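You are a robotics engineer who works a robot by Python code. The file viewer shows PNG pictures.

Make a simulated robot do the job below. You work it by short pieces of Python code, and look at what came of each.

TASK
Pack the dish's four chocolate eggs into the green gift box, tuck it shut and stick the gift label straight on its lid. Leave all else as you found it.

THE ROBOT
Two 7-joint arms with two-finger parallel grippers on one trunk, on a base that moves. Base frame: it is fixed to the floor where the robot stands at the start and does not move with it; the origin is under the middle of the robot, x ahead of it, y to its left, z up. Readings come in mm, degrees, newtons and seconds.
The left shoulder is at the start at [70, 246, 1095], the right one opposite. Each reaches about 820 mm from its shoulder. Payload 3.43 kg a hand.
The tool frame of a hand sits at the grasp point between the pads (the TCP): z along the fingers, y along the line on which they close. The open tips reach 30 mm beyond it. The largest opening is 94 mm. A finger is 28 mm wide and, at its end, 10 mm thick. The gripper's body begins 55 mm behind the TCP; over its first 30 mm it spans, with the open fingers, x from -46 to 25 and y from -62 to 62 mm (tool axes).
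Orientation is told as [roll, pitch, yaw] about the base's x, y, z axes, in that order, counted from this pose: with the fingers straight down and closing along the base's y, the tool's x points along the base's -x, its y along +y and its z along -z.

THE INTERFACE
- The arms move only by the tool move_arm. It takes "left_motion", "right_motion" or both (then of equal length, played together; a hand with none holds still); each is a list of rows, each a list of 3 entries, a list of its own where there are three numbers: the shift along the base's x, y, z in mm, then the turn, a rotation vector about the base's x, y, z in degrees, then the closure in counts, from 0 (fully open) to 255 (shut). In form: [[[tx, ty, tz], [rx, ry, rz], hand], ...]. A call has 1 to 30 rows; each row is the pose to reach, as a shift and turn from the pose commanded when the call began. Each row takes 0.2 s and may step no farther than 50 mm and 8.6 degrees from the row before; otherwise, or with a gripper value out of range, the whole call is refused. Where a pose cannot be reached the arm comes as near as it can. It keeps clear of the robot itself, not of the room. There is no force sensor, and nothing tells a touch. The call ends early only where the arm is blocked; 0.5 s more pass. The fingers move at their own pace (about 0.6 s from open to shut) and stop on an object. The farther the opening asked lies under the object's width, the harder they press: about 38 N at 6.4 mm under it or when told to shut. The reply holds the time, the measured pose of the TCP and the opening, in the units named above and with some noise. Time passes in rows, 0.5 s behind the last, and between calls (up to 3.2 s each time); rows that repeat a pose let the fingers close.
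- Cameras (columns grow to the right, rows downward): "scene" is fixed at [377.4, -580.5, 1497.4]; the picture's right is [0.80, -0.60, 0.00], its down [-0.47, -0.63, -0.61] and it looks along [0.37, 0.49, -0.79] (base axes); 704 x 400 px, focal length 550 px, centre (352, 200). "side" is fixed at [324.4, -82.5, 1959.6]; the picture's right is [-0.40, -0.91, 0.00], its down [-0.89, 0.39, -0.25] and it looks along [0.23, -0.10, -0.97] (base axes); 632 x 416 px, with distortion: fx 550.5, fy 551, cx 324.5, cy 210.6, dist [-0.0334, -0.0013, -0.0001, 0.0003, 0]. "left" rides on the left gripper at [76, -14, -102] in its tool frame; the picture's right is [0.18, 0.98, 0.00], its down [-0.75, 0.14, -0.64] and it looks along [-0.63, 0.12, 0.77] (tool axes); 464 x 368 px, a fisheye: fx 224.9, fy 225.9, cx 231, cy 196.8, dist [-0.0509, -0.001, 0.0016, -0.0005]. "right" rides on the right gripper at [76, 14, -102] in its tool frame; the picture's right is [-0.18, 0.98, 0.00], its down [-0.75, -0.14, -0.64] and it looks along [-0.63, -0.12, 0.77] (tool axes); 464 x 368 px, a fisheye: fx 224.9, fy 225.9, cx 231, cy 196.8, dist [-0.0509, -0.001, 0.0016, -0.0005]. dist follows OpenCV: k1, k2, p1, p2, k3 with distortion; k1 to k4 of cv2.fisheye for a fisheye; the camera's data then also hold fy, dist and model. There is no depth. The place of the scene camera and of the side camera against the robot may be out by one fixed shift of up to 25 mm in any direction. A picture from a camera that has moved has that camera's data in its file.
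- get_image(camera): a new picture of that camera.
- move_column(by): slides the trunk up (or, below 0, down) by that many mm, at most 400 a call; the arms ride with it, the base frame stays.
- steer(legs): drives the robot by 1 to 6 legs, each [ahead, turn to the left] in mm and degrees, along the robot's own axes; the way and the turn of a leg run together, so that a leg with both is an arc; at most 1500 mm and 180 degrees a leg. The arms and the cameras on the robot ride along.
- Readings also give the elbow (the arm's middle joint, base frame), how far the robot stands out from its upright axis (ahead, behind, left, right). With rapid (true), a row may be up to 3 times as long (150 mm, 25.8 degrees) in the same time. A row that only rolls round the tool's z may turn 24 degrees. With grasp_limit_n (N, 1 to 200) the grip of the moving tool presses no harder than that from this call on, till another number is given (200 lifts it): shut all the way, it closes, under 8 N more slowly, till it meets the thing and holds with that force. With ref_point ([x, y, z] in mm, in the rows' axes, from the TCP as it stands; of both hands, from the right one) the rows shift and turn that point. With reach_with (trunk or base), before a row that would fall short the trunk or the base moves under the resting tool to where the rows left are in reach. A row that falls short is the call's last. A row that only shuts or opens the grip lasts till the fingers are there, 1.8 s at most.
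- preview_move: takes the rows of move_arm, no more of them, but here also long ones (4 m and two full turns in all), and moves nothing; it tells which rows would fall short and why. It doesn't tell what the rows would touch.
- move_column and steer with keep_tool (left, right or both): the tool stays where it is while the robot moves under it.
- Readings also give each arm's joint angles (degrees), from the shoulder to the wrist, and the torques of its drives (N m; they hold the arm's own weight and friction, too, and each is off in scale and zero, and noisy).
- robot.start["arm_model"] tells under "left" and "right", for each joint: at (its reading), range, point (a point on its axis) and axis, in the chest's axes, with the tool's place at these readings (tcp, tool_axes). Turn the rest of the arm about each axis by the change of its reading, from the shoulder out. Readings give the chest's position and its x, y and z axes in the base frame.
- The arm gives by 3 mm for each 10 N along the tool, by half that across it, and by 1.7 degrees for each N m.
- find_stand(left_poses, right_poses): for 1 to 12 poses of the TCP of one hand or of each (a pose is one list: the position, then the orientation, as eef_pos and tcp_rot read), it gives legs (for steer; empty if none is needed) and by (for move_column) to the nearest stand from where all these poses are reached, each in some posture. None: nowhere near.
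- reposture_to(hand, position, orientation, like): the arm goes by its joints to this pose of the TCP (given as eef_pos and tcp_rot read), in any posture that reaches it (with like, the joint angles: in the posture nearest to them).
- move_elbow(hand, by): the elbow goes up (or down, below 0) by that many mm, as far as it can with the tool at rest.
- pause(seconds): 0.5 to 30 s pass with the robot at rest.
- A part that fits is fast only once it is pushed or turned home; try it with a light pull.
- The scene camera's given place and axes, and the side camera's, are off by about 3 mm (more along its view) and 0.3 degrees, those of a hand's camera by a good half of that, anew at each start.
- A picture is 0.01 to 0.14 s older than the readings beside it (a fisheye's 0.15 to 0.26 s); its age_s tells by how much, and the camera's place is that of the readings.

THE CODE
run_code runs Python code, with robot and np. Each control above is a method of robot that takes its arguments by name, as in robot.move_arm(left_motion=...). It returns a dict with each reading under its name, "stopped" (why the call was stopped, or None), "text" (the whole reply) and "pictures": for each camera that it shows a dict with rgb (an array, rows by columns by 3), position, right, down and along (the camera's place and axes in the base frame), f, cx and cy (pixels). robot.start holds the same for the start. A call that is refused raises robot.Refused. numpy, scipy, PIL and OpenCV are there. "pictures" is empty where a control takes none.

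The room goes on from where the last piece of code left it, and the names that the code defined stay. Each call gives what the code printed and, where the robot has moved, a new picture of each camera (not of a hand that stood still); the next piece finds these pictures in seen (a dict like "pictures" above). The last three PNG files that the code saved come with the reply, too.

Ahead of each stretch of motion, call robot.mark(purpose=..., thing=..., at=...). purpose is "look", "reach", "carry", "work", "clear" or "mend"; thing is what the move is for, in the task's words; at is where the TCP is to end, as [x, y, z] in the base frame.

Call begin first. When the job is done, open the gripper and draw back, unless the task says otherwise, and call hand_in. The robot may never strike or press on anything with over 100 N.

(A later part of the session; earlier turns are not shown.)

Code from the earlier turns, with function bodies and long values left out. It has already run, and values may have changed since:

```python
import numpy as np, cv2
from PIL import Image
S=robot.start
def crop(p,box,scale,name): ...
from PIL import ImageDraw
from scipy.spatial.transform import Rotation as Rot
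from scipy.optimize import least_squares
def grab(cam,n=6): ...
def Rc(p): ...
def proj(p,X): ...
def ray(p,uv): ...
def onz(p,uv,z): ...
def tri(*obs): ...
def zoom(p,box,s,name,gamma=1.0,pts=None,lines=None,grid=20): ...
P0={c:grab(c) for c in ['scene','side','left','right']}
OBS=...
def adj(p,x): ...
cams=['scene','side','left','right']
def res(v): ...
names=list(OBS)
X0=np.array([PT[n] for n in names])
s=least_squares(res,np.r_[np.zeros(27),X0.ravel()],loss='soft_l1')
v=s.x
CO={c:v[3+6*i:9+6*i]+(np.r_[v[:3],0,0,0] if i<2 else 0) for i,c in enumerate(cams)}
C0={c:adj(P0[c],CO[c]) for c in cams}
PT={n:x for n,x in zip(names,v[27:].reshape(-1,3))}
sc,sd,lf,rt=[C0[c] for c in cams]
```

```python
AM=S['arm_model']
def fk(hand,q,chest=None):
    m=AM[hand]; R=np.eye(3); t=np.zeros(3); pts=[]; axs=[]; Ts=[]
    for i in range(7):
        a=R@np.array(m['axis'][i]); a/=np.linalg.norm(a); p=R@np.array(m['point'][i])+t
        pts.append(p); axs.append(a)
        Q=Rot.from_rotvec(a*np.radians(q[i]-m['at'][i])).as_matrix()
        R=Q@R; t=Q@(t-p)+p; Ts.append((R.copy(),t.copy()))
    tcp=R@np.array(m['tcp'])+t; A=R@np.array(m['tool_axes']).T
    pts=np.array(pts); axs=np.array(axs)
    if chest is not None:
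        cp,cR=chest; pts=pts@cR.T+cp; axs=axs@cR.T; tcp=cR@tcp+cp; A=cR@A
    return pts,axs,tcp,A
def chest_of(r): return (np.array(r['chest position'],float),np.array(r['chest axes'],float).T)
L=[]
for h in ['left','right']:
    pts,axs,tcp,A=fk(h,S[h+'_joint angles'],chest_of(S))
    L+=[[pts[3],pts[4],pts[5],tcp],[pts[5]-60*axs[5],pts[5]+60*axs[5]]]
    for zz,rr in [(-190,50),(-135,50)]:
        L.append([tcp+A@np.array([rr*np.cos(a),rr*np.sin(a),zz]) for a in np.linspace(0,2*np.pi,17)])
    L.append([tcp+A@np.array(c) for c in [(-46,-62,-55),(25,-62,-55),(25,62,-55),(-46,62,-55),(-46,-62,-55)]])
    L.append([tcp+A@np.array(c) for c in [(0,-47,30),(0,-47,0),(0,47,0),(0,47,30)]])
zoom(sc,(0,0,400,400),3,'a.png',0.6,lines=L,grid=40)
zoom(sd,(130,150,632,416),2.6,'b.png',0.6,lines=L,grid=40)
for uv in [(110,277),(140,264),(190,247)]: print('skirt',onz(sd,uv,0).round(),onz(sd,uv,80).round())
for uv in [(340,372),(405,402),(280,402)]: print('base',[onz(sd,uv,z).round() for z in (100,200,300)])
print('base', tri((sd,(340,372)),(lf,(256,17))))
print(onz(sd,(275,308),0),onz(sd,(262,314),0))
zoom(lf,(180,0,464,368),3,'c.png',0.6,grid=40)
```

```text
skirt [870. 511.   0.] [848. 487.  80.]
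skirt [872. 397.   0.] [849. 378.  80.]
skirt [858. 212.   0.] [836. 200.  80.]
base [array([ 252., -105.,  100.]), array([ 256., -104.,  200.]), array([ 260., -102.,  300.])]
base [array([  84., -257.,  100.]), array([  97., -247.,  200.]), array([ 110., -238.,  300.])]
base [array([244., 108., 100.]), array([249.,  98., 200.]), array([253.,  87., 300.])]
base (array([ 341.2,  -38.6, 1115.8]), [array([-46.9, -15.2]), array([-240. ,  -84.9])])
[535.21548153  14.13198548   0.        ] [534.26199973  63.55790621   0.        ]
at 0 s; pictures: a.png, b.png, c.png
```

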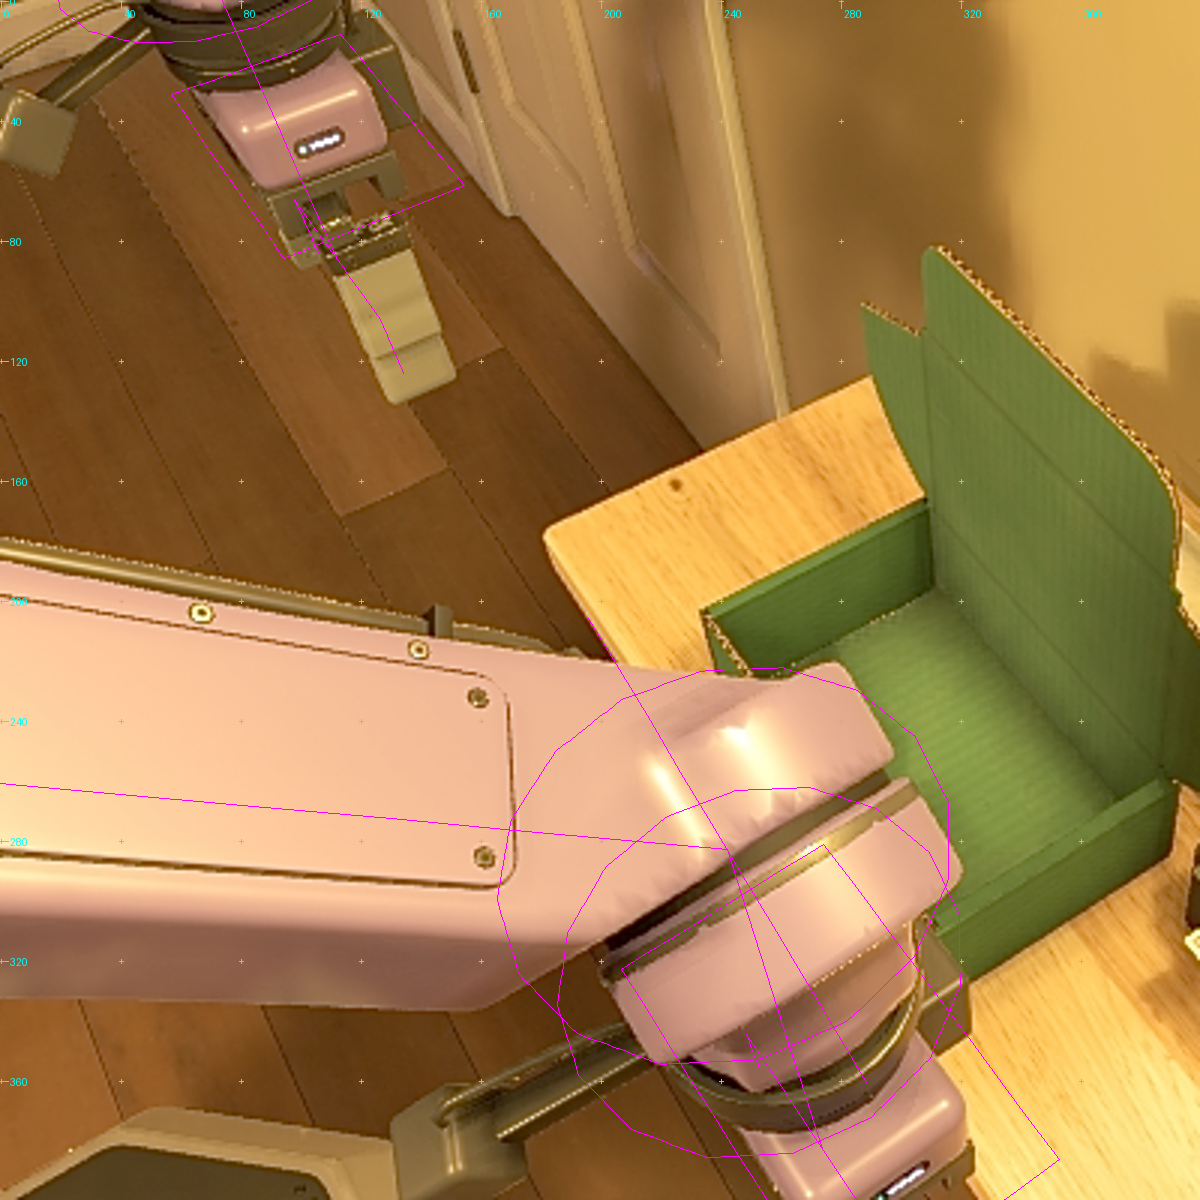

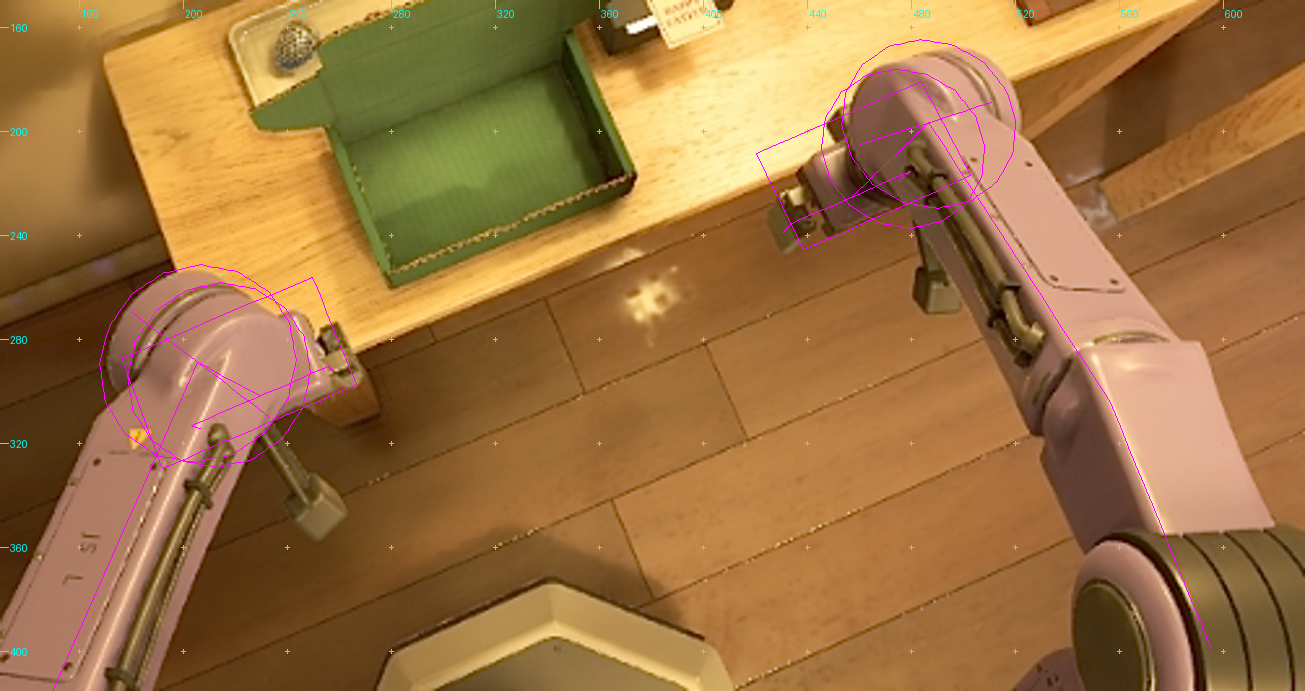

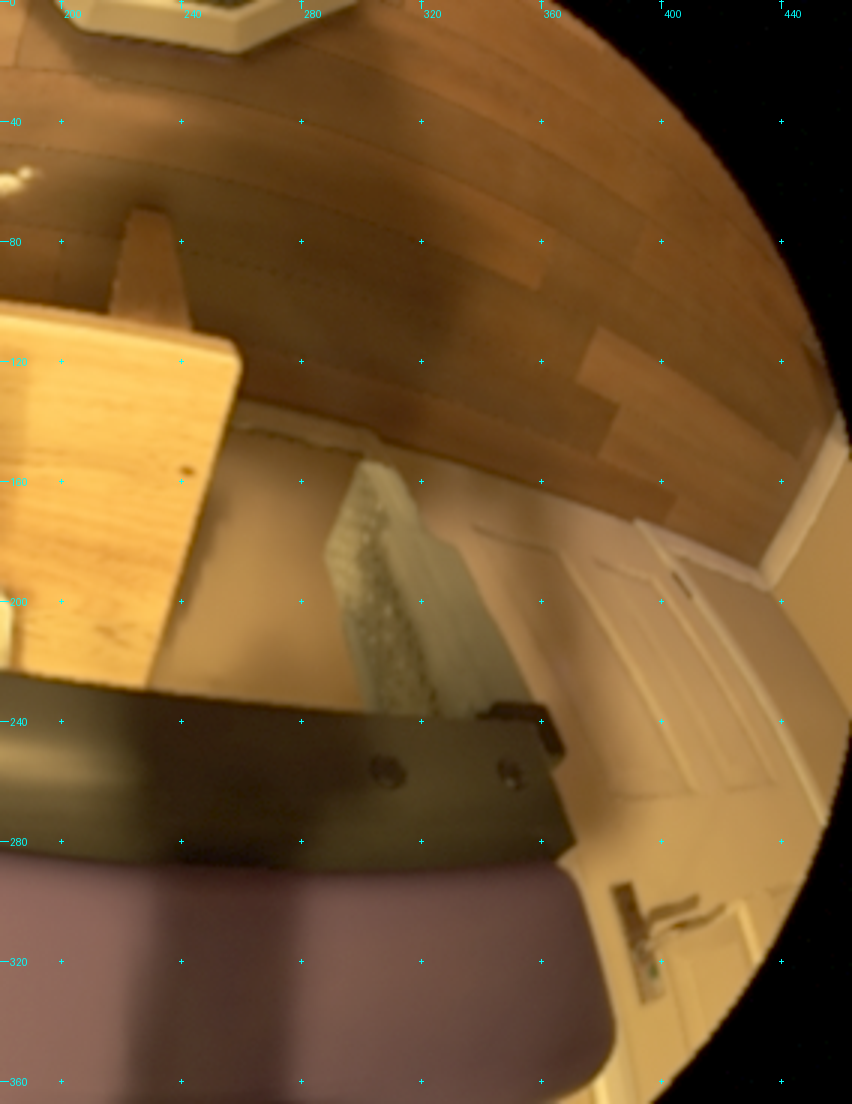

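```python
for uv in [(245,132.5),(270,137),(298,143),(340,157),(380,169)]: print('floor/wall',onz(lf,uv,0).round())
for uv in [(245,142),(270,146)]: print('skirt top',[onz(lf,uv,z).round() for z in (60,80,100)])
# shadow of lid on the wall, seen by both fixed cameras
print('shadow corner',tri((sc,(389,101)),(sd,(218,121))))
print('shadow corner2',tri((sc,(363,116)),(sd,(195,150))))
r=robot.preview_move(right_motion=[[[150,0,50],[0,0,45],0]])
print(r if not isinstance(r,dict) else {k:v for k,v in r.items() if k!='pictures'})
r=robot.find_stand(left_poses=[[767,-77,795,0,0,-90],[754,-144,795,0,0,-90]],right_poses=[[764,-263,795,0,0,90],[760,-205,795,0,0,90]])
print(r)
print([m for m in dir(robot) if not m.startswith('_')])
```

```text
floor/wall [862. 182.   0.]
floor/wall [859. 324.   0.]
floor/wall [858. 494.   0.]
floor/wall [877. 805.   0.]
floor/wall [ 874. 1190.    0.]
skirt top [array([891., 184.,  60.]), array([881., 181.,  80.]), array([872., 178., 100.])]
skirt top [array([886., 321.,  60.]), array([877., 316.,  80.]), array([868., 310., 100.])]
shadow corner (array([851.2, -66.5, 863.1]), [array([ 1.3, -0.8]), array([0.1, 1.1])])
shadow corner2 (array([853.3,   7.5, 770. ]), [array([ 0.2, -0.1]), array([0. , 0.2])])
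{'stopped': None, 'text': 'every row is in reach', 'every row is in reach': ''}
{'stopped': None, 'text': 'legs: [[0.0, -33.7], [270.4, 0.0], [0.0, 33.7]]\nby: -100.0', 'legs': [[0.0, -33.7], [270.4, 0.0], [0.0, 33.7]], 'by': -100.0, 'pictures': {}}
['Refused', 'start']
at 0 s; pictures: scene, side
```

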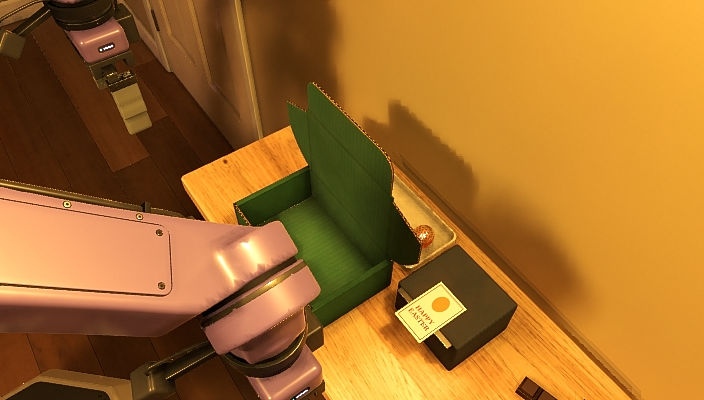

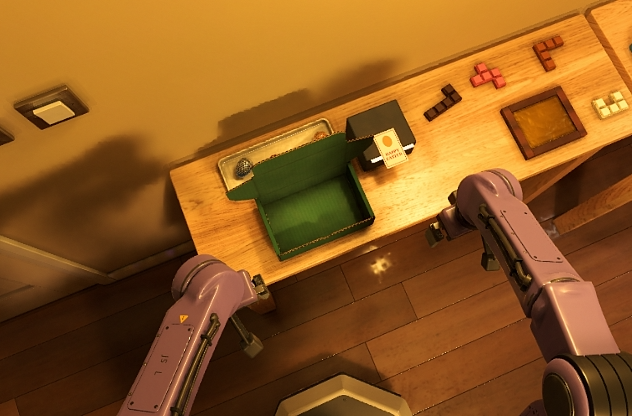

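```python
R0=np.diag([-1.,1,-1])
def rpy2R(r): return Rot.from_euler('xyz',r,degrees=True).as_matrix()@R0
def R2rpy(A): return Rot.from_matrix(A@R0.T).as_euler('xyz',degrees=True)
def rv(v): return Rot.from_rotvec(np.radians(np.array(v,float))).as_matrix()
def mkchest(x,y,z,h=0): return (np.array([x,y,z],float),rv([0,0,h]))
def ik(hand,pos,A,chest,q0,elbow=None,w=0.02):
    lo,hi=np.array(AM[hand]['range']).T; q0=np.clip(q0,lo+1,hi-1)
    def f(q):
        pts,axs,t,B=fk(hand,q,chest)
        r=[t-pos,np.degrees(Rot.from_matrix(B@A.T).as_rotvec())*3]
        if elbow is not None: r.append((pts[3]-elbow)*w)
        else: r.append((q-q0)*0.01)
        return np.concatenate(r)
    s=least_squares(f,q0,bounds=(lo,hi),max_nfev=60)
    return s.x,np.linalg.norm(s.fun[:6])
# box frame: origin at the middle of the lid hinge
BYAW=-1.2; BO=np.array([675.,-184.,826.])
def boxpts(lid=0):
    P=[]
    for s_ in np.arange(0,192,6):
        hw=93.5
        if 5<s_<126: hw=93.5+(61*np.sqrt(max(0,1-((95-s_)/95)**2)) if s_<101 else 61*(126-s_)/25)
        if s_>170: hw=93.5-(s_-170)*0.8
        for y in np.linspace(-hw,hw,40): P.append([-s_*np.sin(np.radians(lid)),y,s_*np.cos(np.radians(lid))])
    return np.array(P)@rv([0,0,BYAW]).T+BO
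LID=boxpts()
DISP=np.array([[x,y,831] for x in np.linspace(654,761,12) for y in np.linspace(-444,-326,12)]+[[x,y,833] for x in (622,640) for y in (-358,-383,-408)])
def segd(P,a,b):
    d=b-a; t=np.clip((P-a)@d/(d@d),0,1); return np.linalg.norm(P-a-t[:,None]*d,axis=1)
def boxd(P,t,A,lo,hi):
    Q=(P-t)@A; e=np.maximum(np.maximum(np.array(lo)-Q,Q-np.array(hi)),0); return np.linalg.norm(e,axis=1)
def handclear(hand,t,A,P,gap=94):
    cy=-14 if hand=='left' else 14
    T=lambda v:t+A@np.array(v,float)
    return dict(wr=segd(P,T([0,0,-195]),T([0,0,-175])).min()-55,
      neck=segd(P,T([0,0,-175]),T([0,0,-110])).min()-40,
      body=boxd(P,t,A,[-46,-62,-125],[25,62,-55]).min(),
      cam=min(segd(P,T([80,cy,-107]),T([81,cy,-108])).min()-20,segd(P,T([80,cy,-107]),T([30,0,-125])).min()-8),
      fing=min(boxd(P,t,A,[-14,gap/2,-55],[14,gap/2+16,30]).min(),boxd(P,t,A,[-14,-gap/2-16,-55],[14,-gap/2,30]).min()))
def armclear(hand,q,chest,P):
    pts,axs,t,A=fk(hand,q,chest)
    c=handclear(hand,t,A,P); c['fore']=segd(P,pts[4],pts[5]).min()-48; c['elb']=segd(P,pts[3],pts[4]).min()-55
    return {k:round(float(v)) for k,v in c.items()}
EG=[np.array(e,float) for e in [(767,-77,795),(754,-144,795),(758,-204,795),(764,-263,795)]]
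OB=np.r_[LID,DISP]
for st in [(230,0,1260),(230,-120,1260),(230,-120,1160)]:
  ch=mkchest(*st); print(st)
  for i,h,yaw,tilt in [(0,'left',-90,0),(0,'left',-90,-25),(1,'left',-90,0),(1,'left',-90,-30),(2,'right',90,0),(2,'right',90,30),(3,'right',90,0),(3,'right',90,25)]:
    A=rv([tilt,0,0])@rpy2R([0,0,yaw]); sg=1 if h=='left' else -1
    out=[]
    for e in [(0,0,400),(0,sg*300,300)]:
        q,err=ik(h,EG[i],A,ch,np.array(AM[h]['at']),elbow=ch[0]+np.array([200,sg*246,0])+e,w=0.004)
        c=armclear(h,q,ch,OB); out.append((round(err,1),q.round().astype(int).tolist(),c['fore'],min(c.values())))
    print(' ',i,h,tilt,out)
```

```text
(230, 0, 1260)
  0 left 0 [(np.float64(3.3), [59, -23, 89, 15, -88, -77, -26], 23, 23), (np.float64(3.3), [59, -23, 90, 15, -88, -77, -26], 23, 23)]
  0 left -25 [(np.float64(0.0), [83, -20, 13, 43, 25, -38, -75], 55, 26), (np.float64(0.0), [76, -9, 43, 43, -24, -40, -54], 55, 26)]
  1 left 0 [(np.float64(26.0), [58, -23, 90, 24, -94, -74, -18], -20, -20), (np.float64(26.0), [58, -23, 90, 24, -95, -74, -18], -20, -20)]
  1 left -30 [(np.float64(0.0), [72, -23, 26, 29, 7, -41, -65], 27, 14), (np.float64(0.0), [69, -19, 41, 29, -14, -42, -58], 27, 14)]
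  2 right 0 [(np.float64(0.0), [99, -2, 4, 74, -1, -29, -71], 16, 16), (np.float64(0.0), [91, 20, 35, 74, -55, -45, -36], 10, 10)]
  2 right 30 [(np.float64(0.1), [92, 19, 18, 68, 29, -40, -114], 18, -3), (np.float64(0.0), [87, 29, 34, 68, 0, -39, -97], 18, -3)]
  3 right 0 [(np.float64(0.0), [98, 4, 2, 72, 3, -30, -81], 21, 21), (np.float64(0.0), [91, 27, 34, 72, -54, -45, -45], 17, 17)]
  3 right 25 [(np.float64(0.0), [91, 27, 23, 66, 10, -42, -104], 49, 7), (np.float64(0.0), [88, 32, 32, 66, -5, -43, -95], 50, 7)]
(230, -120, 1260)
  0 left 0 [(np.float64(0.0), [92, -20, 7, 56, 0, -42, -50], 28, 26), (np.float64(0.0), [84, -2, 39, 56, -47, -54, -26], 34, 26)]
  0 left -25 [(np.float64(0.0), [91, -6, 14, 62, 32, -33, -97], 55, 26), (np.float64(0.0), [83, 10, 41, 62, -23, -34, -65], 55, 26)]
  1 left 0 [(np.float64(0.0), [86, -23, 15, 47, -12, -49, -36], 1, 1), (np.float64(0.0), [79, -10, 44, 47, -49, -60, -21], -1, -1)]
  1 left -30 [(np.float64(0.0), [89, -10, 17, 59, 36, -31, -98], 31, 14), (np.float64(0.0), [80, 3, 43, 59, -20, -31, -66], 31, 14)]
  2 right 0 [(np.float64(0.0), [96, -16, 7, 65, -1, -36, -55], 13, 13), (np.float64(0.0), [87, 4, 38, 65, -51, -49, -26], 11, 11)]
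  2 right 30 [(np.float64(0.1), [90, 8, 24, 68, 22, -31, -102], 25, -3), (np.float64(0.0), [84, 17, 40, 68, -12, -32, -81], 28, -3)]
  3 right 0 [(np.float64(0.0), [97, -10, 5, 69, 0, -33, -64], 21, 21), (np.float64(0.0), [89, 11, 35, 69, -51, -47, -32], 23, 23)]
  3 right 25 [(np.float64(0.1), [93, 11, 18, 69, 21, -33, -101], 52, 7), (np.float64(0.0), [86, 22, 38, 69, -18, -35, -78], 51, 7)]
(230, -120, 1160)
  0 left 0 [(np.float64(0.0), [111, -18, 14, 73, 0, -44, -49], 27, 26), (np.float64(0.0), [98, 5, 45, 73, -48, -61, -18], 36, 26)]
  0 left -25 [(np.float64(0.0), [110, -4, 16, 79, 33, -34, -93], 55, 26), (np.float64(0.0), [100, 14, 40, 79, -25, -36, -56], 55, 26)]
  1 left 0 [(np.float64(0.0), [108, -23, 18, 66, -3, -49, -38], 0, 0), (np.float64(0.0), [96, -4, 47, 66, -46, -64, -14], 2, 2)]
  1 left -30 [(np.float64(0.0), [108, -9, 19, 77, 38, -32, -95], 31, 14), (np.float64(0.0), [97, 9, 44, 77, -24, -32, -54], 31, 14)]
  2 right 0 [(np.float64(0.0), [114, -14, 12, 80, 0, -39, -54], 10, 10), (np.float64(0.0), [105, 7, 37, 80, -44, -53, -24], 10, 10)]
  2 right 30 [(np.float64(0.0), [111, 3, 13, 84, 43, -35, -109], 22, -3), (np.float64(0.0), [101, 22, 38, 84, -16, -33, -70], 29, -3)]
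  3 right 0 [(np.float64(0.0), [115, -9, 8, 83, 3, -37, -64], 17, 17), (np.float64(0.0), [107, 14, 33, 83, -44, -50, -30], 22, 22)]
  3 right 25 [(np.float64(0.1), [112, 8, 11, 84, 32, -36, -103], 51, 7), (np.float64(0.0), [104, 27, 34, 84, -20, -38, -68], 51, 7)]
at 0 s; pictures: none, as the robot has not moved
```

```python
def show(r):
    for k in ['stopped','time_s','left_eef_pos','left_tcp_rot','left_finger_gap','left_joint angles','left_elbow','right_eef_pos','right_tcp_rot','right_finger_gap','right_joint angles','right_elbow','robot x, y, heading','chest position']:
        if k in r: print(k,':',np.round(r[k],1).tolist() if k!='stopped' else r[k],end=' | ')
    print()
robot.mark(purpose='reach',thing='chocolate eggs in the dish',at=[685,-122,1126])
r=robot.move_column(by=100); show(r)
r=robot.steer(legs=[[0,-34],[266,0],[0,34.2]]); show(r); print(r['text'])
LAST=r
```

```text
stopped : None | time_s : 1.9 | left_eef_pos : [466.9, 27.9, 1125.5] | left_tcp_rot : [0.1, 0.0, -0.1] | left_finger_gap : 93.9 | left_joint angles : [154.6, -3.3, 33.6, 94.6, 8.1, -74.0, 58.5] | left_elbow : [214.8, 213.5, 1441.5] | right_eef_pos : [435.3, -393.7, 1070.9] | right_tcp_rot : [-0.1, 0.0, 0.0] | right_finger_gap : 94.1 | right_joint angles : [164.3, 12.5, -18.0, 112.0, 6.8, -57.9, 0.3] | right_elbow : [171.5, -319.6, 1457.0] | robot x, y, heading : [0.5, 1.3, -0.2] | chest position : [-0.8, -1.1, 1193.0] | 
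stopped : None | time_s : 7.2 | left_eef_pos : [686.7, -126.8, 1127.0] | left_tcp_rot : [0.0, -0.1, -0.4] | left_finger_gap : 93.9 | left_joint angles : [154.6, -3.3, 33.6, 94.4, 8.2, -74.1, 58.4] | left_elbow : [437.4, 60.0, 1442.9] | right_eef_pos : [654.8, -548.0, 1071.0] | right_tcp_rot : [0.0, 0.0, -0.4] | right_finger_gap : 94.1 | right_joint angles : [164.3, 12.5, -18.0, 111.9, 6.8, -57.9, 0.3] | right_elbow : [395.8, -468.6, 1454.9] | robot x, y, heading : [221.6, -147.2, -0.4] | chest position : [220.9, -152.3, 1192.6] | 
time_s: 7.2
left_eef_pos: [686.7, -126.8, 1127.0]
left_tcp_rot: [0.0, -0.1, -0.4]
left_finger_gap: 93.9
left_joint angles: [154.6, -3.3, 33.6, 94.4, 8.2, -74.1, 58.4]
left_joint torques: [15.63, 4.18, 0.03, -9.1, 0.06, -0.06, -0.1]
left_elbow: [437.4, 60.0, 1442.9]
right_eef_pos: [654.8, -548.0, 1071.0]
right_tcp_rot: [0.0, 0.0, -0.4]
right_finger_gap: 94.1
right_joint angles: [164.3, 12.5, -18.0, 111.9, 6.8, -57.9, 0.3]
right_joint torques: [13.75, -3.72, 1.79, -5.25, -0.12, 0.15, 0.04]
right_elbow: [395.8, -468.6, 1454.9]
trunk travel left (down, up): [-773.0, 67.0]
robot x, y, heading: [221.6, -147.2, -0.4]
stands out: [525.0, 272.0, 309.0, 456.0]
chest position: [220.9, -152.3, 1192.6]
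chest axes: [[1.0, -0.0066, 0.0], [0.0066, 1.0, 0.0007], [0.0, -0.0007, 1.0]]
at 7 s; pictures: scene, right, left, side
```

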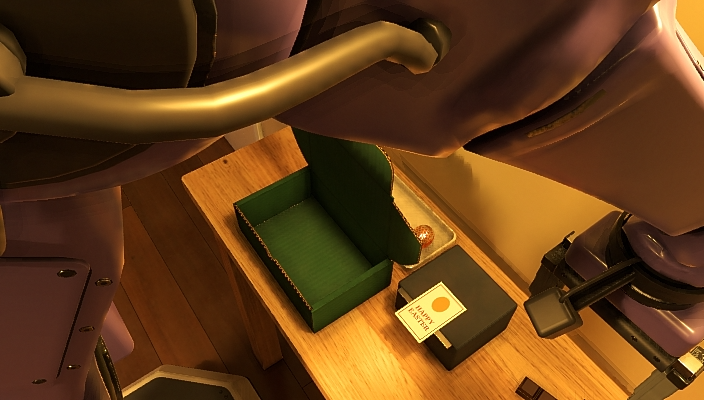

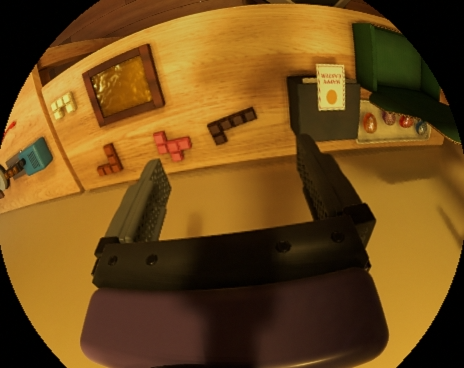

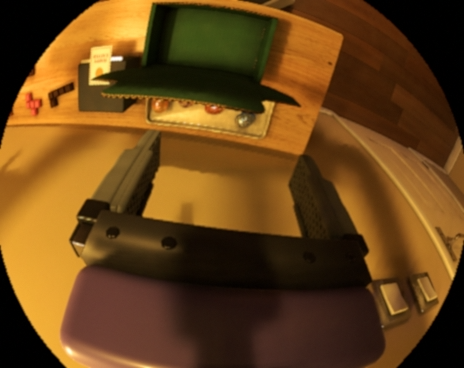

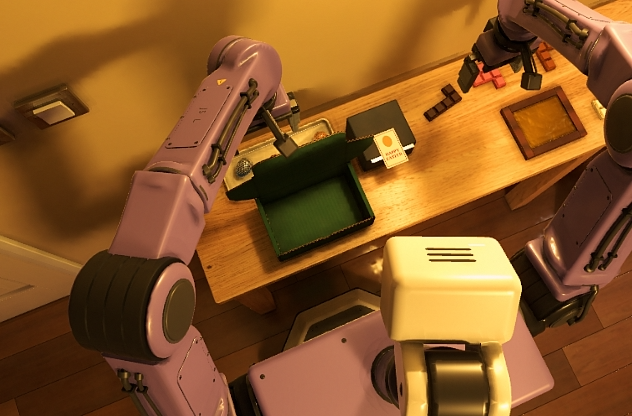

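```python
def G(c,n=5):
    p=grab(c,n)
    if c in ('scene','side'): return adj(p,CO[c])
    return p
P1={c:G(c) for c in cams}
for c in ['left','right']: print(P1[c]['position'],P1[c]['along'])
zoom(P1['right'],(280,10,464,170),7,'a.png',0.6,grid=10)
zoom(P1['left'],(70,0,330,160),5,'b.png',0.6,grid=10)
BL=[[PT['FLt'],PT['FRt'],PT['BRt'],PT['BLt'],PT['FLt']]]
zoom(P1['scene'],(220,110,540,390),4,'c.png',0.6,lines=BL)
```

```text
[ 611.1 -140.9 1229.9] [ 0.6337  0.1123 -0.7654]
[ 576.9 -532.7 1172.5] [ 0.6302 -0.1214 -0.767 ]
at 7 s; pictures: a.png, b.png, c.png
```

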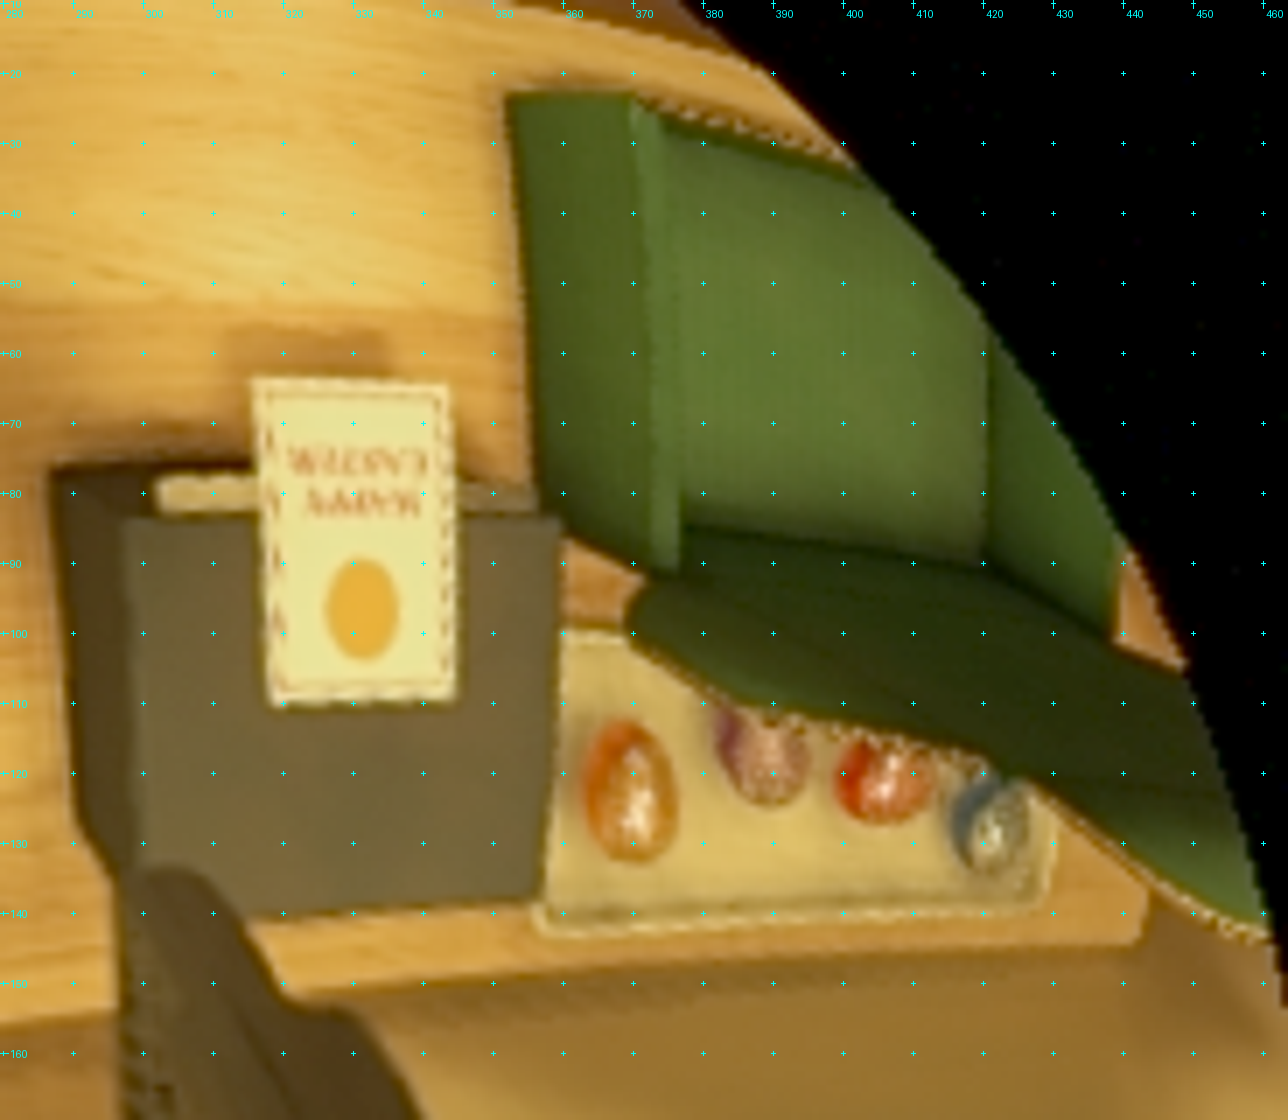

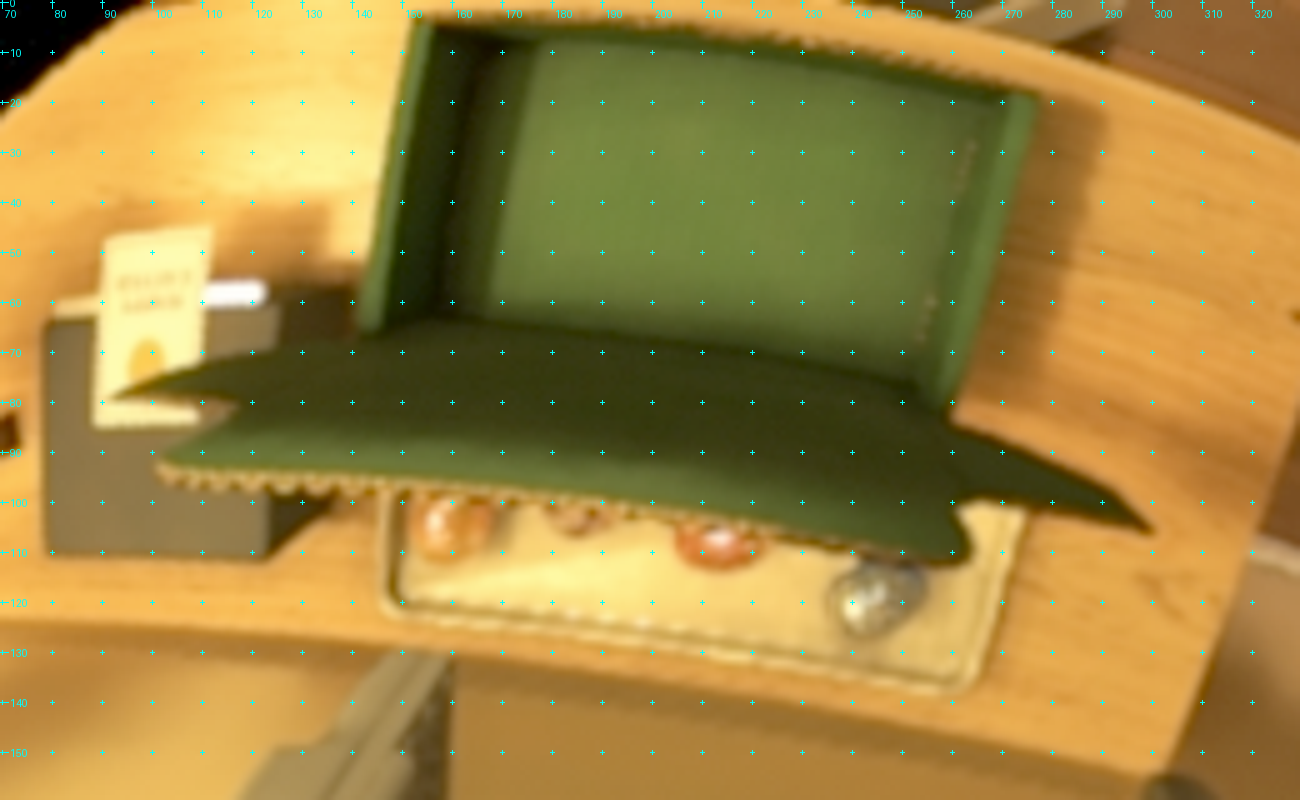

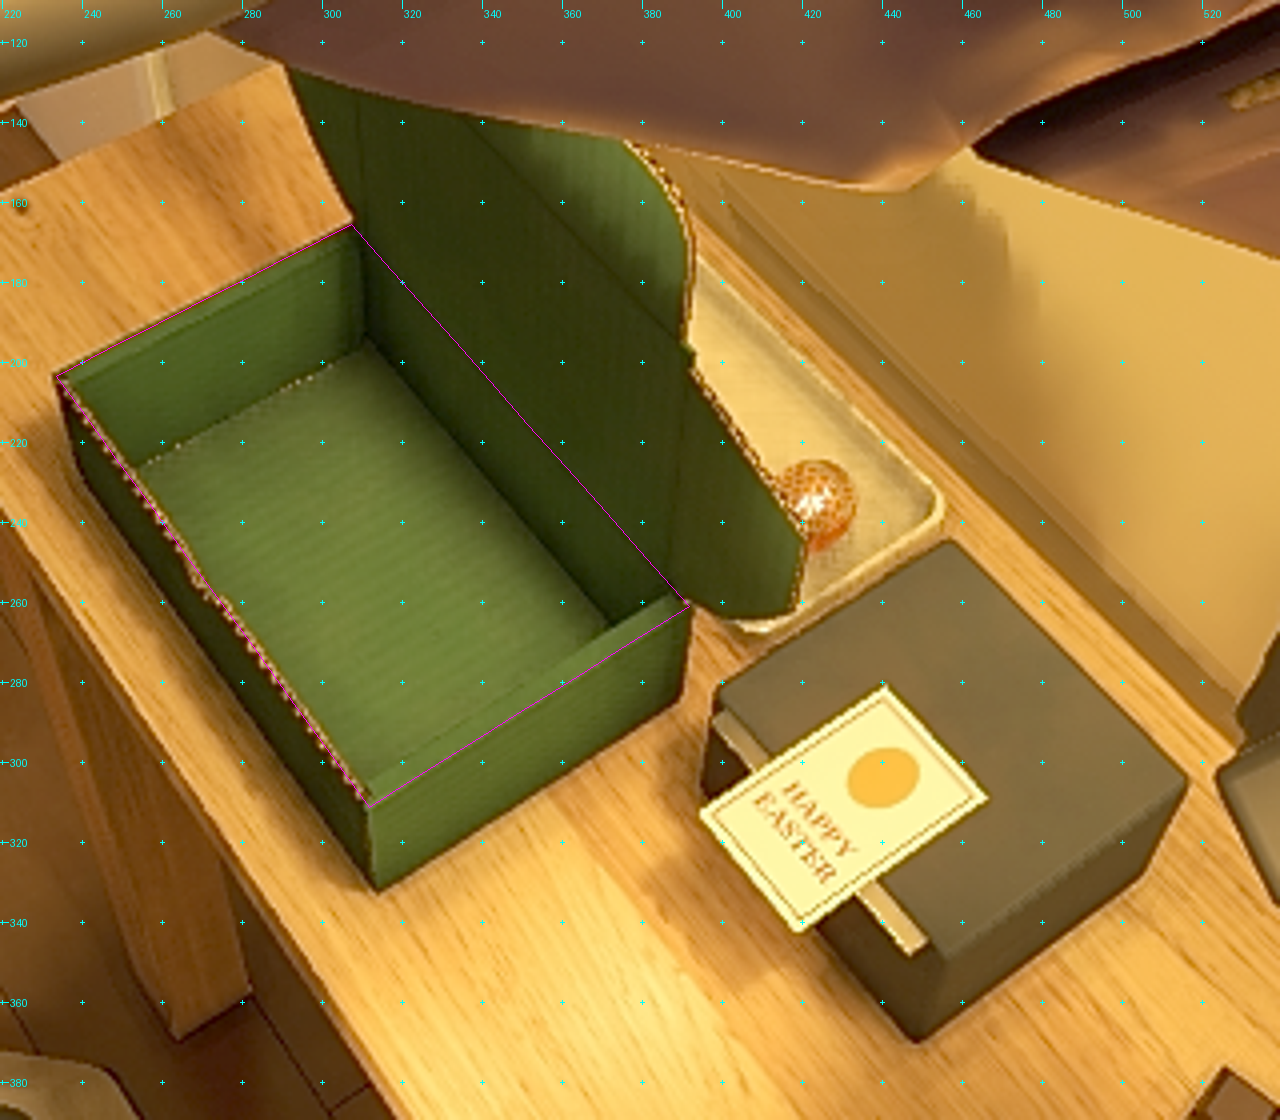

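```python
l1,r1=P1['left'],P1['right']
print('blue',tri((l1,(245,118.5)),(r1,(421,127)),(sd,(243,167.5))))
print('red',tri((l1,(213.7,106)),(r1,(405.7,120.5))))
print('orange',tri((l1,(159.5,103)),(r1,(369.6,122.5)),(sc,(423.3,235.5))))
print('purple',onz(r1,(388.5,116),777))
print('labNR',tri((l1,(90.5,47)),(r1,(315.3,63.3)),(sc,(419,342.5))))
print('labNL',tri((l1,(112,44.7)),(r1,(343.8,64.3)),(sc,(394.5,312.5))))
print('labFR',tri((l1,(88,84.5)),(r1,(317.7,110.3)),(sc,(466.5,308.5))))
print('labFL',tri((l1,(109.3,84)),(r1,(345,109.5)),(sc,(441,281))))
def ortho(p,z,xr,yr,s,name=None,gamma=0.7,grid=20,pts=None):
    xs=np.arange(xr[1],xr[0],-1/s); ys=np.arange(yr[1],yr[0],-1/s)
    Y,X=np.meshgrid(ys,xs); uv=proj(p,np.c_[X.ravel(),Y.ravel(),np.full(X.size,z)]).astype(np.float32)
    a=cv2.remap(p['rgb'],uv[:,0].reshape(X.shape),uv[:,1].reshape(X.shape),cv2.INTER_CUBIC)
    im=Image.fromarray(((a/255.)**gamma*255).astype(np.uint8)); d=ImageDraw.Draw(im)
    for x in range(-(-xr[0]//grid)*grid,xr[1],grid):
        d.text((0,(xr[1]-x)*s-5),str(x),fill='cyan')
        for y in range(-(-yr[0]//grid)*grid,yr[1],grid):
            u,v=(yr[1]-y)*s,(xr[1]-x)*s; d.line([(u-2,v),(u+2,v)],fill='cyan'); d.line([(u,v-2),(u,v+2)],fill='cyan')
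    for y in range(-(-yr[0]//grid)*grid,yr[1],grid): d.text(((yr[1]-y)*s-10,0),str(y),fill='cyan')
    if pts is not None:
        for q in pts:
            u,v=(yr[1]-q[1])*s,(xr[1]-q[0])*s; d.ellipse([u-3,v-3,u+3,v+3],outline='red')
    if name: im.save(name)
    return im
def stack(ims,name,vert=True):
    W=max(i.width for i in ims) if vert else sum(i.width for i in ims); H=sum(i.height for i in ims) if vert else max(i.height for i in ims)
    o=Image.new('RGB',(W,H)); k=0
    for i in ims:
        o.paste(i,(0,k) if vert else (k,0)); k+=i.height if vert else i.width
    o.save(name)
stack([ortho(p,777,(700,820),(-310,-20),3.5) for p in (l1,r1,sd)],'a.png')
```

```text
blue (array([770.2, -79.9, 773.7]), [array([1.3, 0.4]), array([-0.2, -0.4]), array([ 1. , -0.8])])
red (array([ 751. , -152.6,  780.3]), [array([0., 0.]), array([-0., -0.])])
orange (array([ 756.7, -268. ,  781.9]), [array([-0. ,  0.1]), array([0.3, 1. ]), array([-0.9,  1.2])])
purple [ 741.59381847 -210.78343509  777.        ]
labNR (array([ 619.9, -410.7,  837.8]), [array([0. , 0.4]), array([ 0.7, -0.6]), array([0.8, 0.8])])
labNL (array([ 621.5, -360. ,  836.2]), [array([-0. ,  0.5]), array([ 0.4, -0.4]), array([0.2, 0.5])])
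labFR (array([ 699.4, -413. ,  839.5]), [array([ 0.2, -0.1]), array([ 0.7, -0.5]), array([1.4, 0.5])])
labFL (array([ 701.8, -361.2,  836.4]), [array([ 0.1, -0.1]), array([ 0. , -0.4]), array([ 0.7, -0.2])])
at 7 s; pictures: a.png
```

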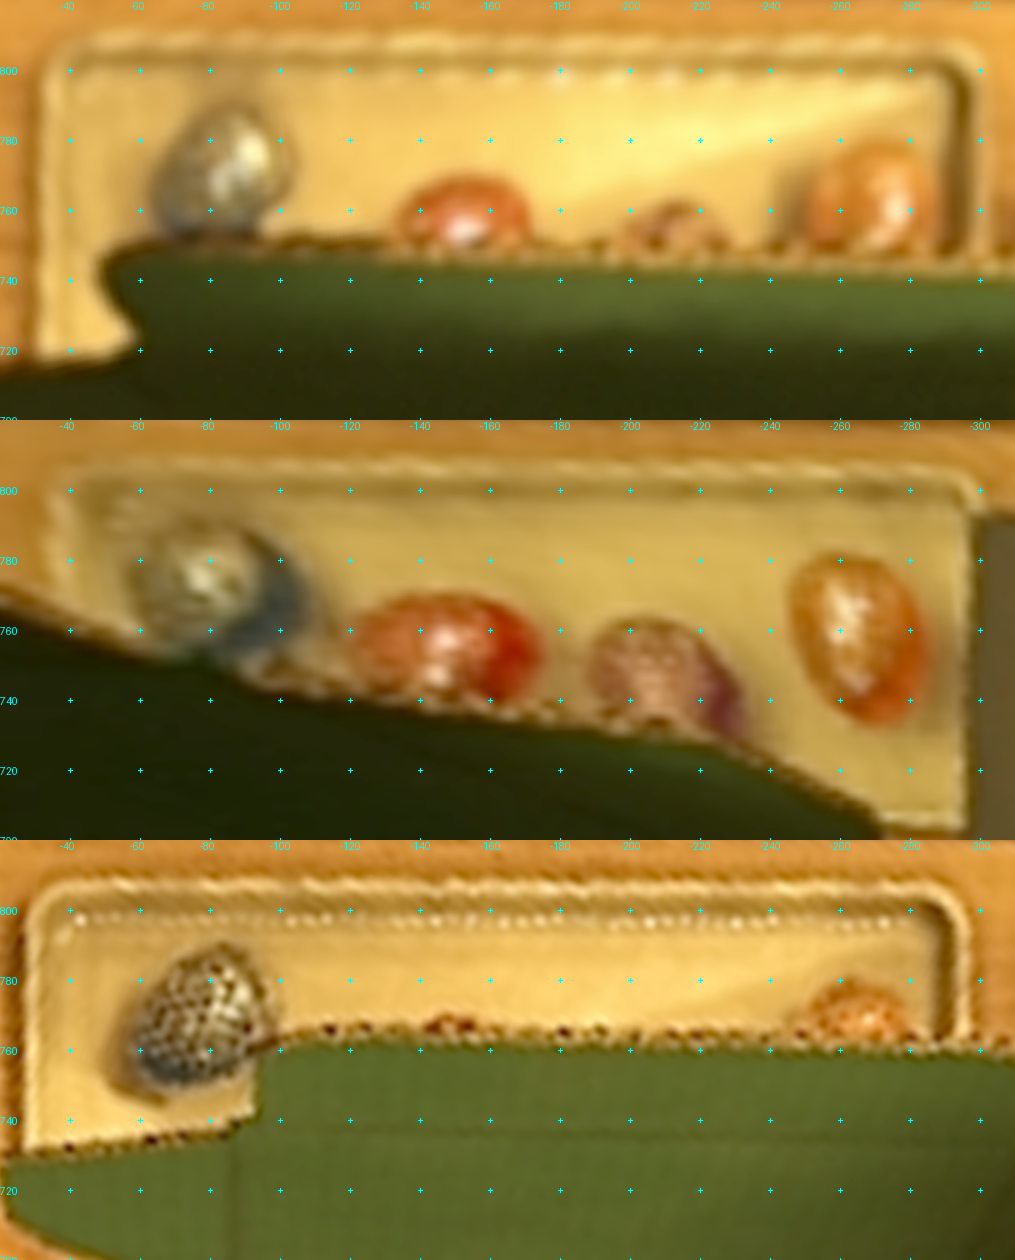

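```python
from scipy.spatial.transform import Slerp
CMD={}
def cnt(gap): return float(np.clip(255*(1-gap/94.),0,255))
def sync(r,hands=('left','right')):
    for h in hands:
        g=CMD[h][2] if h in CMD else 0.
        CMD[h]=[np.array(r[h+'_eef_pos'],float),rpy2R(r[h+'_tcp_rot']),g]
sync(LAST)
def plan(hand,wps,v=40,w=7.5,sm=2.0,n=None,start=None):
    # wps: (pos,R,counts[,v[,w]]); None keeps the value before
    p,A,g=start or CMD[hand]; Ps=[p];As=[A];Gs=[g];T=[0.]
    for wp in wps:
        p2=Ps[-1] if wp[0] is None else np.array(wp[0],float); A2=As[-1] if wp[1] is None else wp[1]; g2=Gs[-1] if wp[2] is None else wp[2]
        vv=wp[3] if len(wp)>3 else v; ww=wp[4] if len(wp)>4 else w
        ang=np.degrees(Rot.from_matrix(A2@As[-1].T).magnitude())
        T.append(T[-1]+max(np.linalg.norm(p2-Ps[-1])/vv,ang/ww,0.05)); Ps.append(p2);As.append(A2);Gs.append(g2)
    T=np.array(T); N=int(np.ceil(T[-1]+sm-1e-6)); N=max(N,1)
    if n: N=max(n,N)
    T=T*(N-sm)/T[-1] if N>sm else T
    sl=Slerp(T,Rot.from_matrix(As)); Ps=np.array(Ps); out=[]
    for k in range(1,N+1):
        ts=np.clip(k-np.linspace(0,sm,9),0,T[-1])
        if k==N: ts[:]=T[-1]
        out.append([np.array([np.interp(ts,T,Ps[:,i]).mean() for i in range(3)]),sl(ts).mean().as_matrix(),float(np.interp(ts,T,Gs).mean())])
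    return out
def rows_of(hand,poses):
    p,A,g=CMD[hand]
    return [[(q-p).round(2).tolist(),np.degrees(Rot.from_matrix(B@A.T).as_rotvec()).round(3).tolist(),int(round(c))] for q,B,c in poses]
def go(left=None,right=None,quiet=False,**kw):
    global LAST
    pl={h:list(x) for h,x in (('left',left),('right',right)) if x}
    N=max(len(x) for x in pl.values())
    for h in pl: pl[h]+=[pl[h][-1]]*(N-len(pl[h]))
    k=0
    while k<N:
        m=min(30,N-k)
        r=robot.move_arm(**{h+'_motion':rows_of(h,pl[h][k:k+m]) for h in pl},**kw); LAST=r
        bad=r['stopped'] is not None or 'short' in r['text']
        for h in pl: CMD[h]=list(pl[h][k+m-1])
        k+=m
        if bad: print('!!!',r['text']); break
    for h in pl:
        e=np.array(r[h+'_eef_pos'])-CMD[h][0]; er=np.degrees(Rot.from_matrix(rpy2R(r[h+'_tcp_rot'])@CMD[h][1].T).as_rotvec())
        if not quiet: print(h,'t',r['time_s'],'pos',np.round(r[h+'_eef_pos'],1).tolist(),'err',e.round(1).tolist(),er.round(1).tolist(),'gap',r[h+'_finger_gap'],'q',np.round(r[h+'_joint angles']).astype(int).tolist(),'elbow',np.round(r[h+'_elbow']).astype(int).tolist())
    if bad: raise RuntimeError('move ended early')
    return r
def prev(left=None,right=None):
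    pl={h:list(x) for h,x in (('left',left),('right',right)) if x}
    N=max(len(x) for x in pl.values())
    for h in pl: pl[h]+=[pl[h][-1]]*(N-len(pl[h]))
    idx=np.unique(np.linspace(0,N-1,min(N,30)).round().astype(int))
    print('preview:',robot.preview_move(**{h+'_motion':rows_of(h,[pl[h][i] for i in idx]) for h in pl})['text'])
def check(hand,poses,P,q=None,every=1):
    q=np.array(LAST[hand+'_joint angles'],float) if q is None else q; ch=chest_of(LAST); worst={}
    for i,(p,A,g) in enumerate(poses):
        q,err=ik(hand,p,A,ch,q); pts,_,_,_=fk(hand,q,ch)
        c=handclear(hand,p,A,P,gap=94*(1-g/255)); c['fore']=segd(P,pts[4],pts[5]).min()-48
        c['wall']=850-max(pts[5][0]+55,max((p+A@np.array([a,b,z]))[0] for a in(-46,25) for b in(-62,62) for z in(-55,-125)),(p+A@np.array([80,-14 if hand=='left' else 14,-107]))[0]+20)
        c['ik']=-err
        for k,x in c.items():
            if k not in worst or x<worst[k][0]: worst[k]=(round(float(x)),i)
    print(hand,len(poses),'rows',worst,'q',q.round().astype(int).tolist()); return q
EGG={'blue':np.array([769,-82,778.]),'red':np.array([753,-152,778.]),'purple':np.array([744,-211,778.]),'orange':np.array([758,-267,778.])}
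for yaw in (90,-90,70):
  for tilt in (-15,-25):
    A=rv([tilt,0,0])@rpy2R([0,0,yaw]); tp=EGG['blue']-A[:,2]*18
    pl=plan('left',[([760,-60,1085],Slerp([0,1],Rot.from_matrix([CMD['left'][1],A]))(0.7).as_matrix(),cnt(70)),(tp-A[:,2]*80,A,cnt(60)),(tp,A,None)])
    print(yaw,tilt,end=' '); check('left',pl,OB)
```

```text
90 -15 left 18 rows {'wr': (42, 17), 'neck': (51, 16), 'body': (29, 17), 'cam': (82, 13), 'fing': (38, 12), 'fore': (54, 17), 'wall': (9, 9), 'ik': (0, 17)} q [106, -9, 9, 73, 27, -36, 96]
90 -25 left 19 rows {'wr': (44, 18), 'neck': (51, 18), 'body': (28, 15), 'cam': (83, 17), 'fing': (37, 12), 'fore': (58, 18), 'wall': (5, 10), 'ik': (0, 18)} q [104, 0, 15, 74, 30, -35, 84]
-90 -15 left 18 rows {'wr': (42, 17), 'neck': (51, 16), 'body': (28, 14), 'cam': (79, 17), 'fing': (39, 12), 'fore': (55, 17), 'wall': (16, 11), 'ik': (0, 17)} q [95, 15, 42, 73, -40, -44, -42]
-90 -25 left 19 rows {'wr': (44, 18), 'neck': (51, 18), 'body': (28, 15), 'cam': (90, 18), 'fing': (38, 12), 'fore': (58, 18), 'wall': (17, 11), 'ik': (0, 18)} q [90, 22, 48, 74, -36, -41, -54]
70 -15 left 17 rows {'wr': (42, 16), 'neck': (51, 14), 'body': (24, 13), 'cam': (55, 12), 'fing': (39, 10), 'fore': (55, 16), 'wall': (6, 10), 'ik': (0, 16)} q [106, -7, 12, 73, 19, -35, 80]
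70 -25 left 17 rows {'wr': (44, 16), 'neck': (51, 16), 'body': (24, 13), 'cam': (58, 16), 'fing': (39, 11), 'fore': (58, 16), 'wall': (4, 10), 'ik': (0, 16)} q [103, 3, 18, 74, 22, -34, 68]
at 7 s; pictures: none, as the robot has not moved
```

```python
def mid(A,B,t): return Slerp([0,1],Rot.from_matrix([A,B]))(t).as_matrix()
AL=rv([-15,0,0])@rpy2R([0,0,90]); AR=rv([15,0,0])@rpy2R([0,0,-90])
tl=EGG['blue']-AL[:,2]*21; tr=EGG['orange']-AR[:,2]*21
preL=tl-AL[:,2]*55+[-4,0,0]; preR=tr-AR[:,2]*55
pL=plan('left',[([750,-50,1075],mid(CMD['left'][1],AL,.7),cnt(75)),([755,-45,960],AL,cnt(62)),(preL,AL,None)])
pR=plan('right',[([745,-380,1030],mid(CMD['right'][1],AR,.7),cnt(75)),([755,-310,950],AR,cnt(62)),(preR,AR,None)])
n=max(len(pL),len(pR))
qL=check('left',pL,OB); qR=check('right',pR,OB)
print(armclear('right',ik('right',tr,AR,chest_of(LAST),qR)[0],chest_of(LAST),OB))
prev(pL,pR)
```

```text
left 17 rows {'wr': (63, 16), 'neck': (51, 16), 'body': (23, 14), 'cam': (79, 14), 'fing': (29, 12), 'fore': (76, 16), 'wall': (20, 9), 'ik': (0, 16)} q [116, -7, 9, 82, 28, -38, 96]
right 17 rows {'wr': (49, 16), 'neck': (48, 16), 'body': (22, 14), 'cam': (77, 14), 'fing': (29, 16), 'fore': (61, 16), 'wall': (24, 10), 'ik': (0, 16)} q [118, -13, -2, 86, 51, -42, 78]
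{'wr': 35, 'neck': 38, 'body': 10, 'cam': 77, 'fing': 22, 'fore': 32, 'elb': 124}
preview: every row is in reach
at 7 s; pictures: scene, side
```

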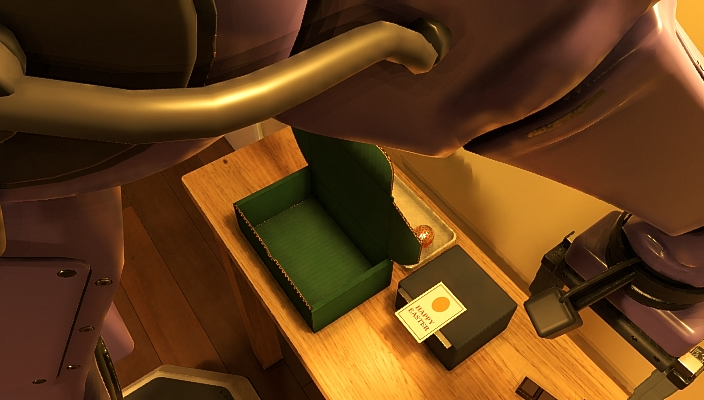

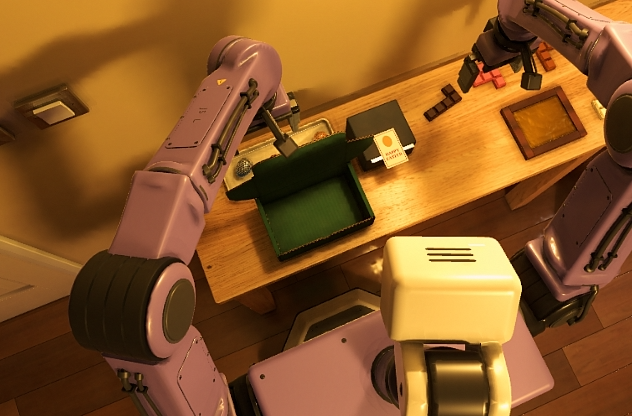

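```python
AR=rv([11,0,0])@rpy2R([0,0,-90]); tr=EGG['orange']-AR[:,2]*21; preR=tr-AR[:,2]*55
pR=plan('right',[([745,-380,1030],mid(CMD['right'][1],AR,.7),cnt(75)),([755,-305,950],AR,cnt(62)),(preR,AR,None)],n=len(pL))
robot.mark(purpose='reach',thing='chocolate eggs (blue by left hand, orange by right)',at=tl.round().tolist())
go(pL,pR)
P2={c:G(c,3) for c in ['left','right']}
stack([ortho(p,778,(680,820),(-320,-20),3.5,pts=list(EGG.values())) for p in P2.values()],'a.png')
```

```text
left t 11.2 pos [766.2, -63.4, 850.7] err [1.2, -1.1, -0.7] [-0.1, -0.2, -0.0] gap 62.0 q [116, -8, 9, 82, 29, -38, 95] elbow [562, 50, 1292]
right t 11.2 pos [756.4, -278.7, 852.5] err [-1.6, 2.8, -0.1] [0.1, 0.1, -0.1] gap 62.3 q [119, -13, 1, 85, 40, -40, 87] elbow [552, -332, 1302]
at 11 s; pictures: scene, right, left, side, a.png
```

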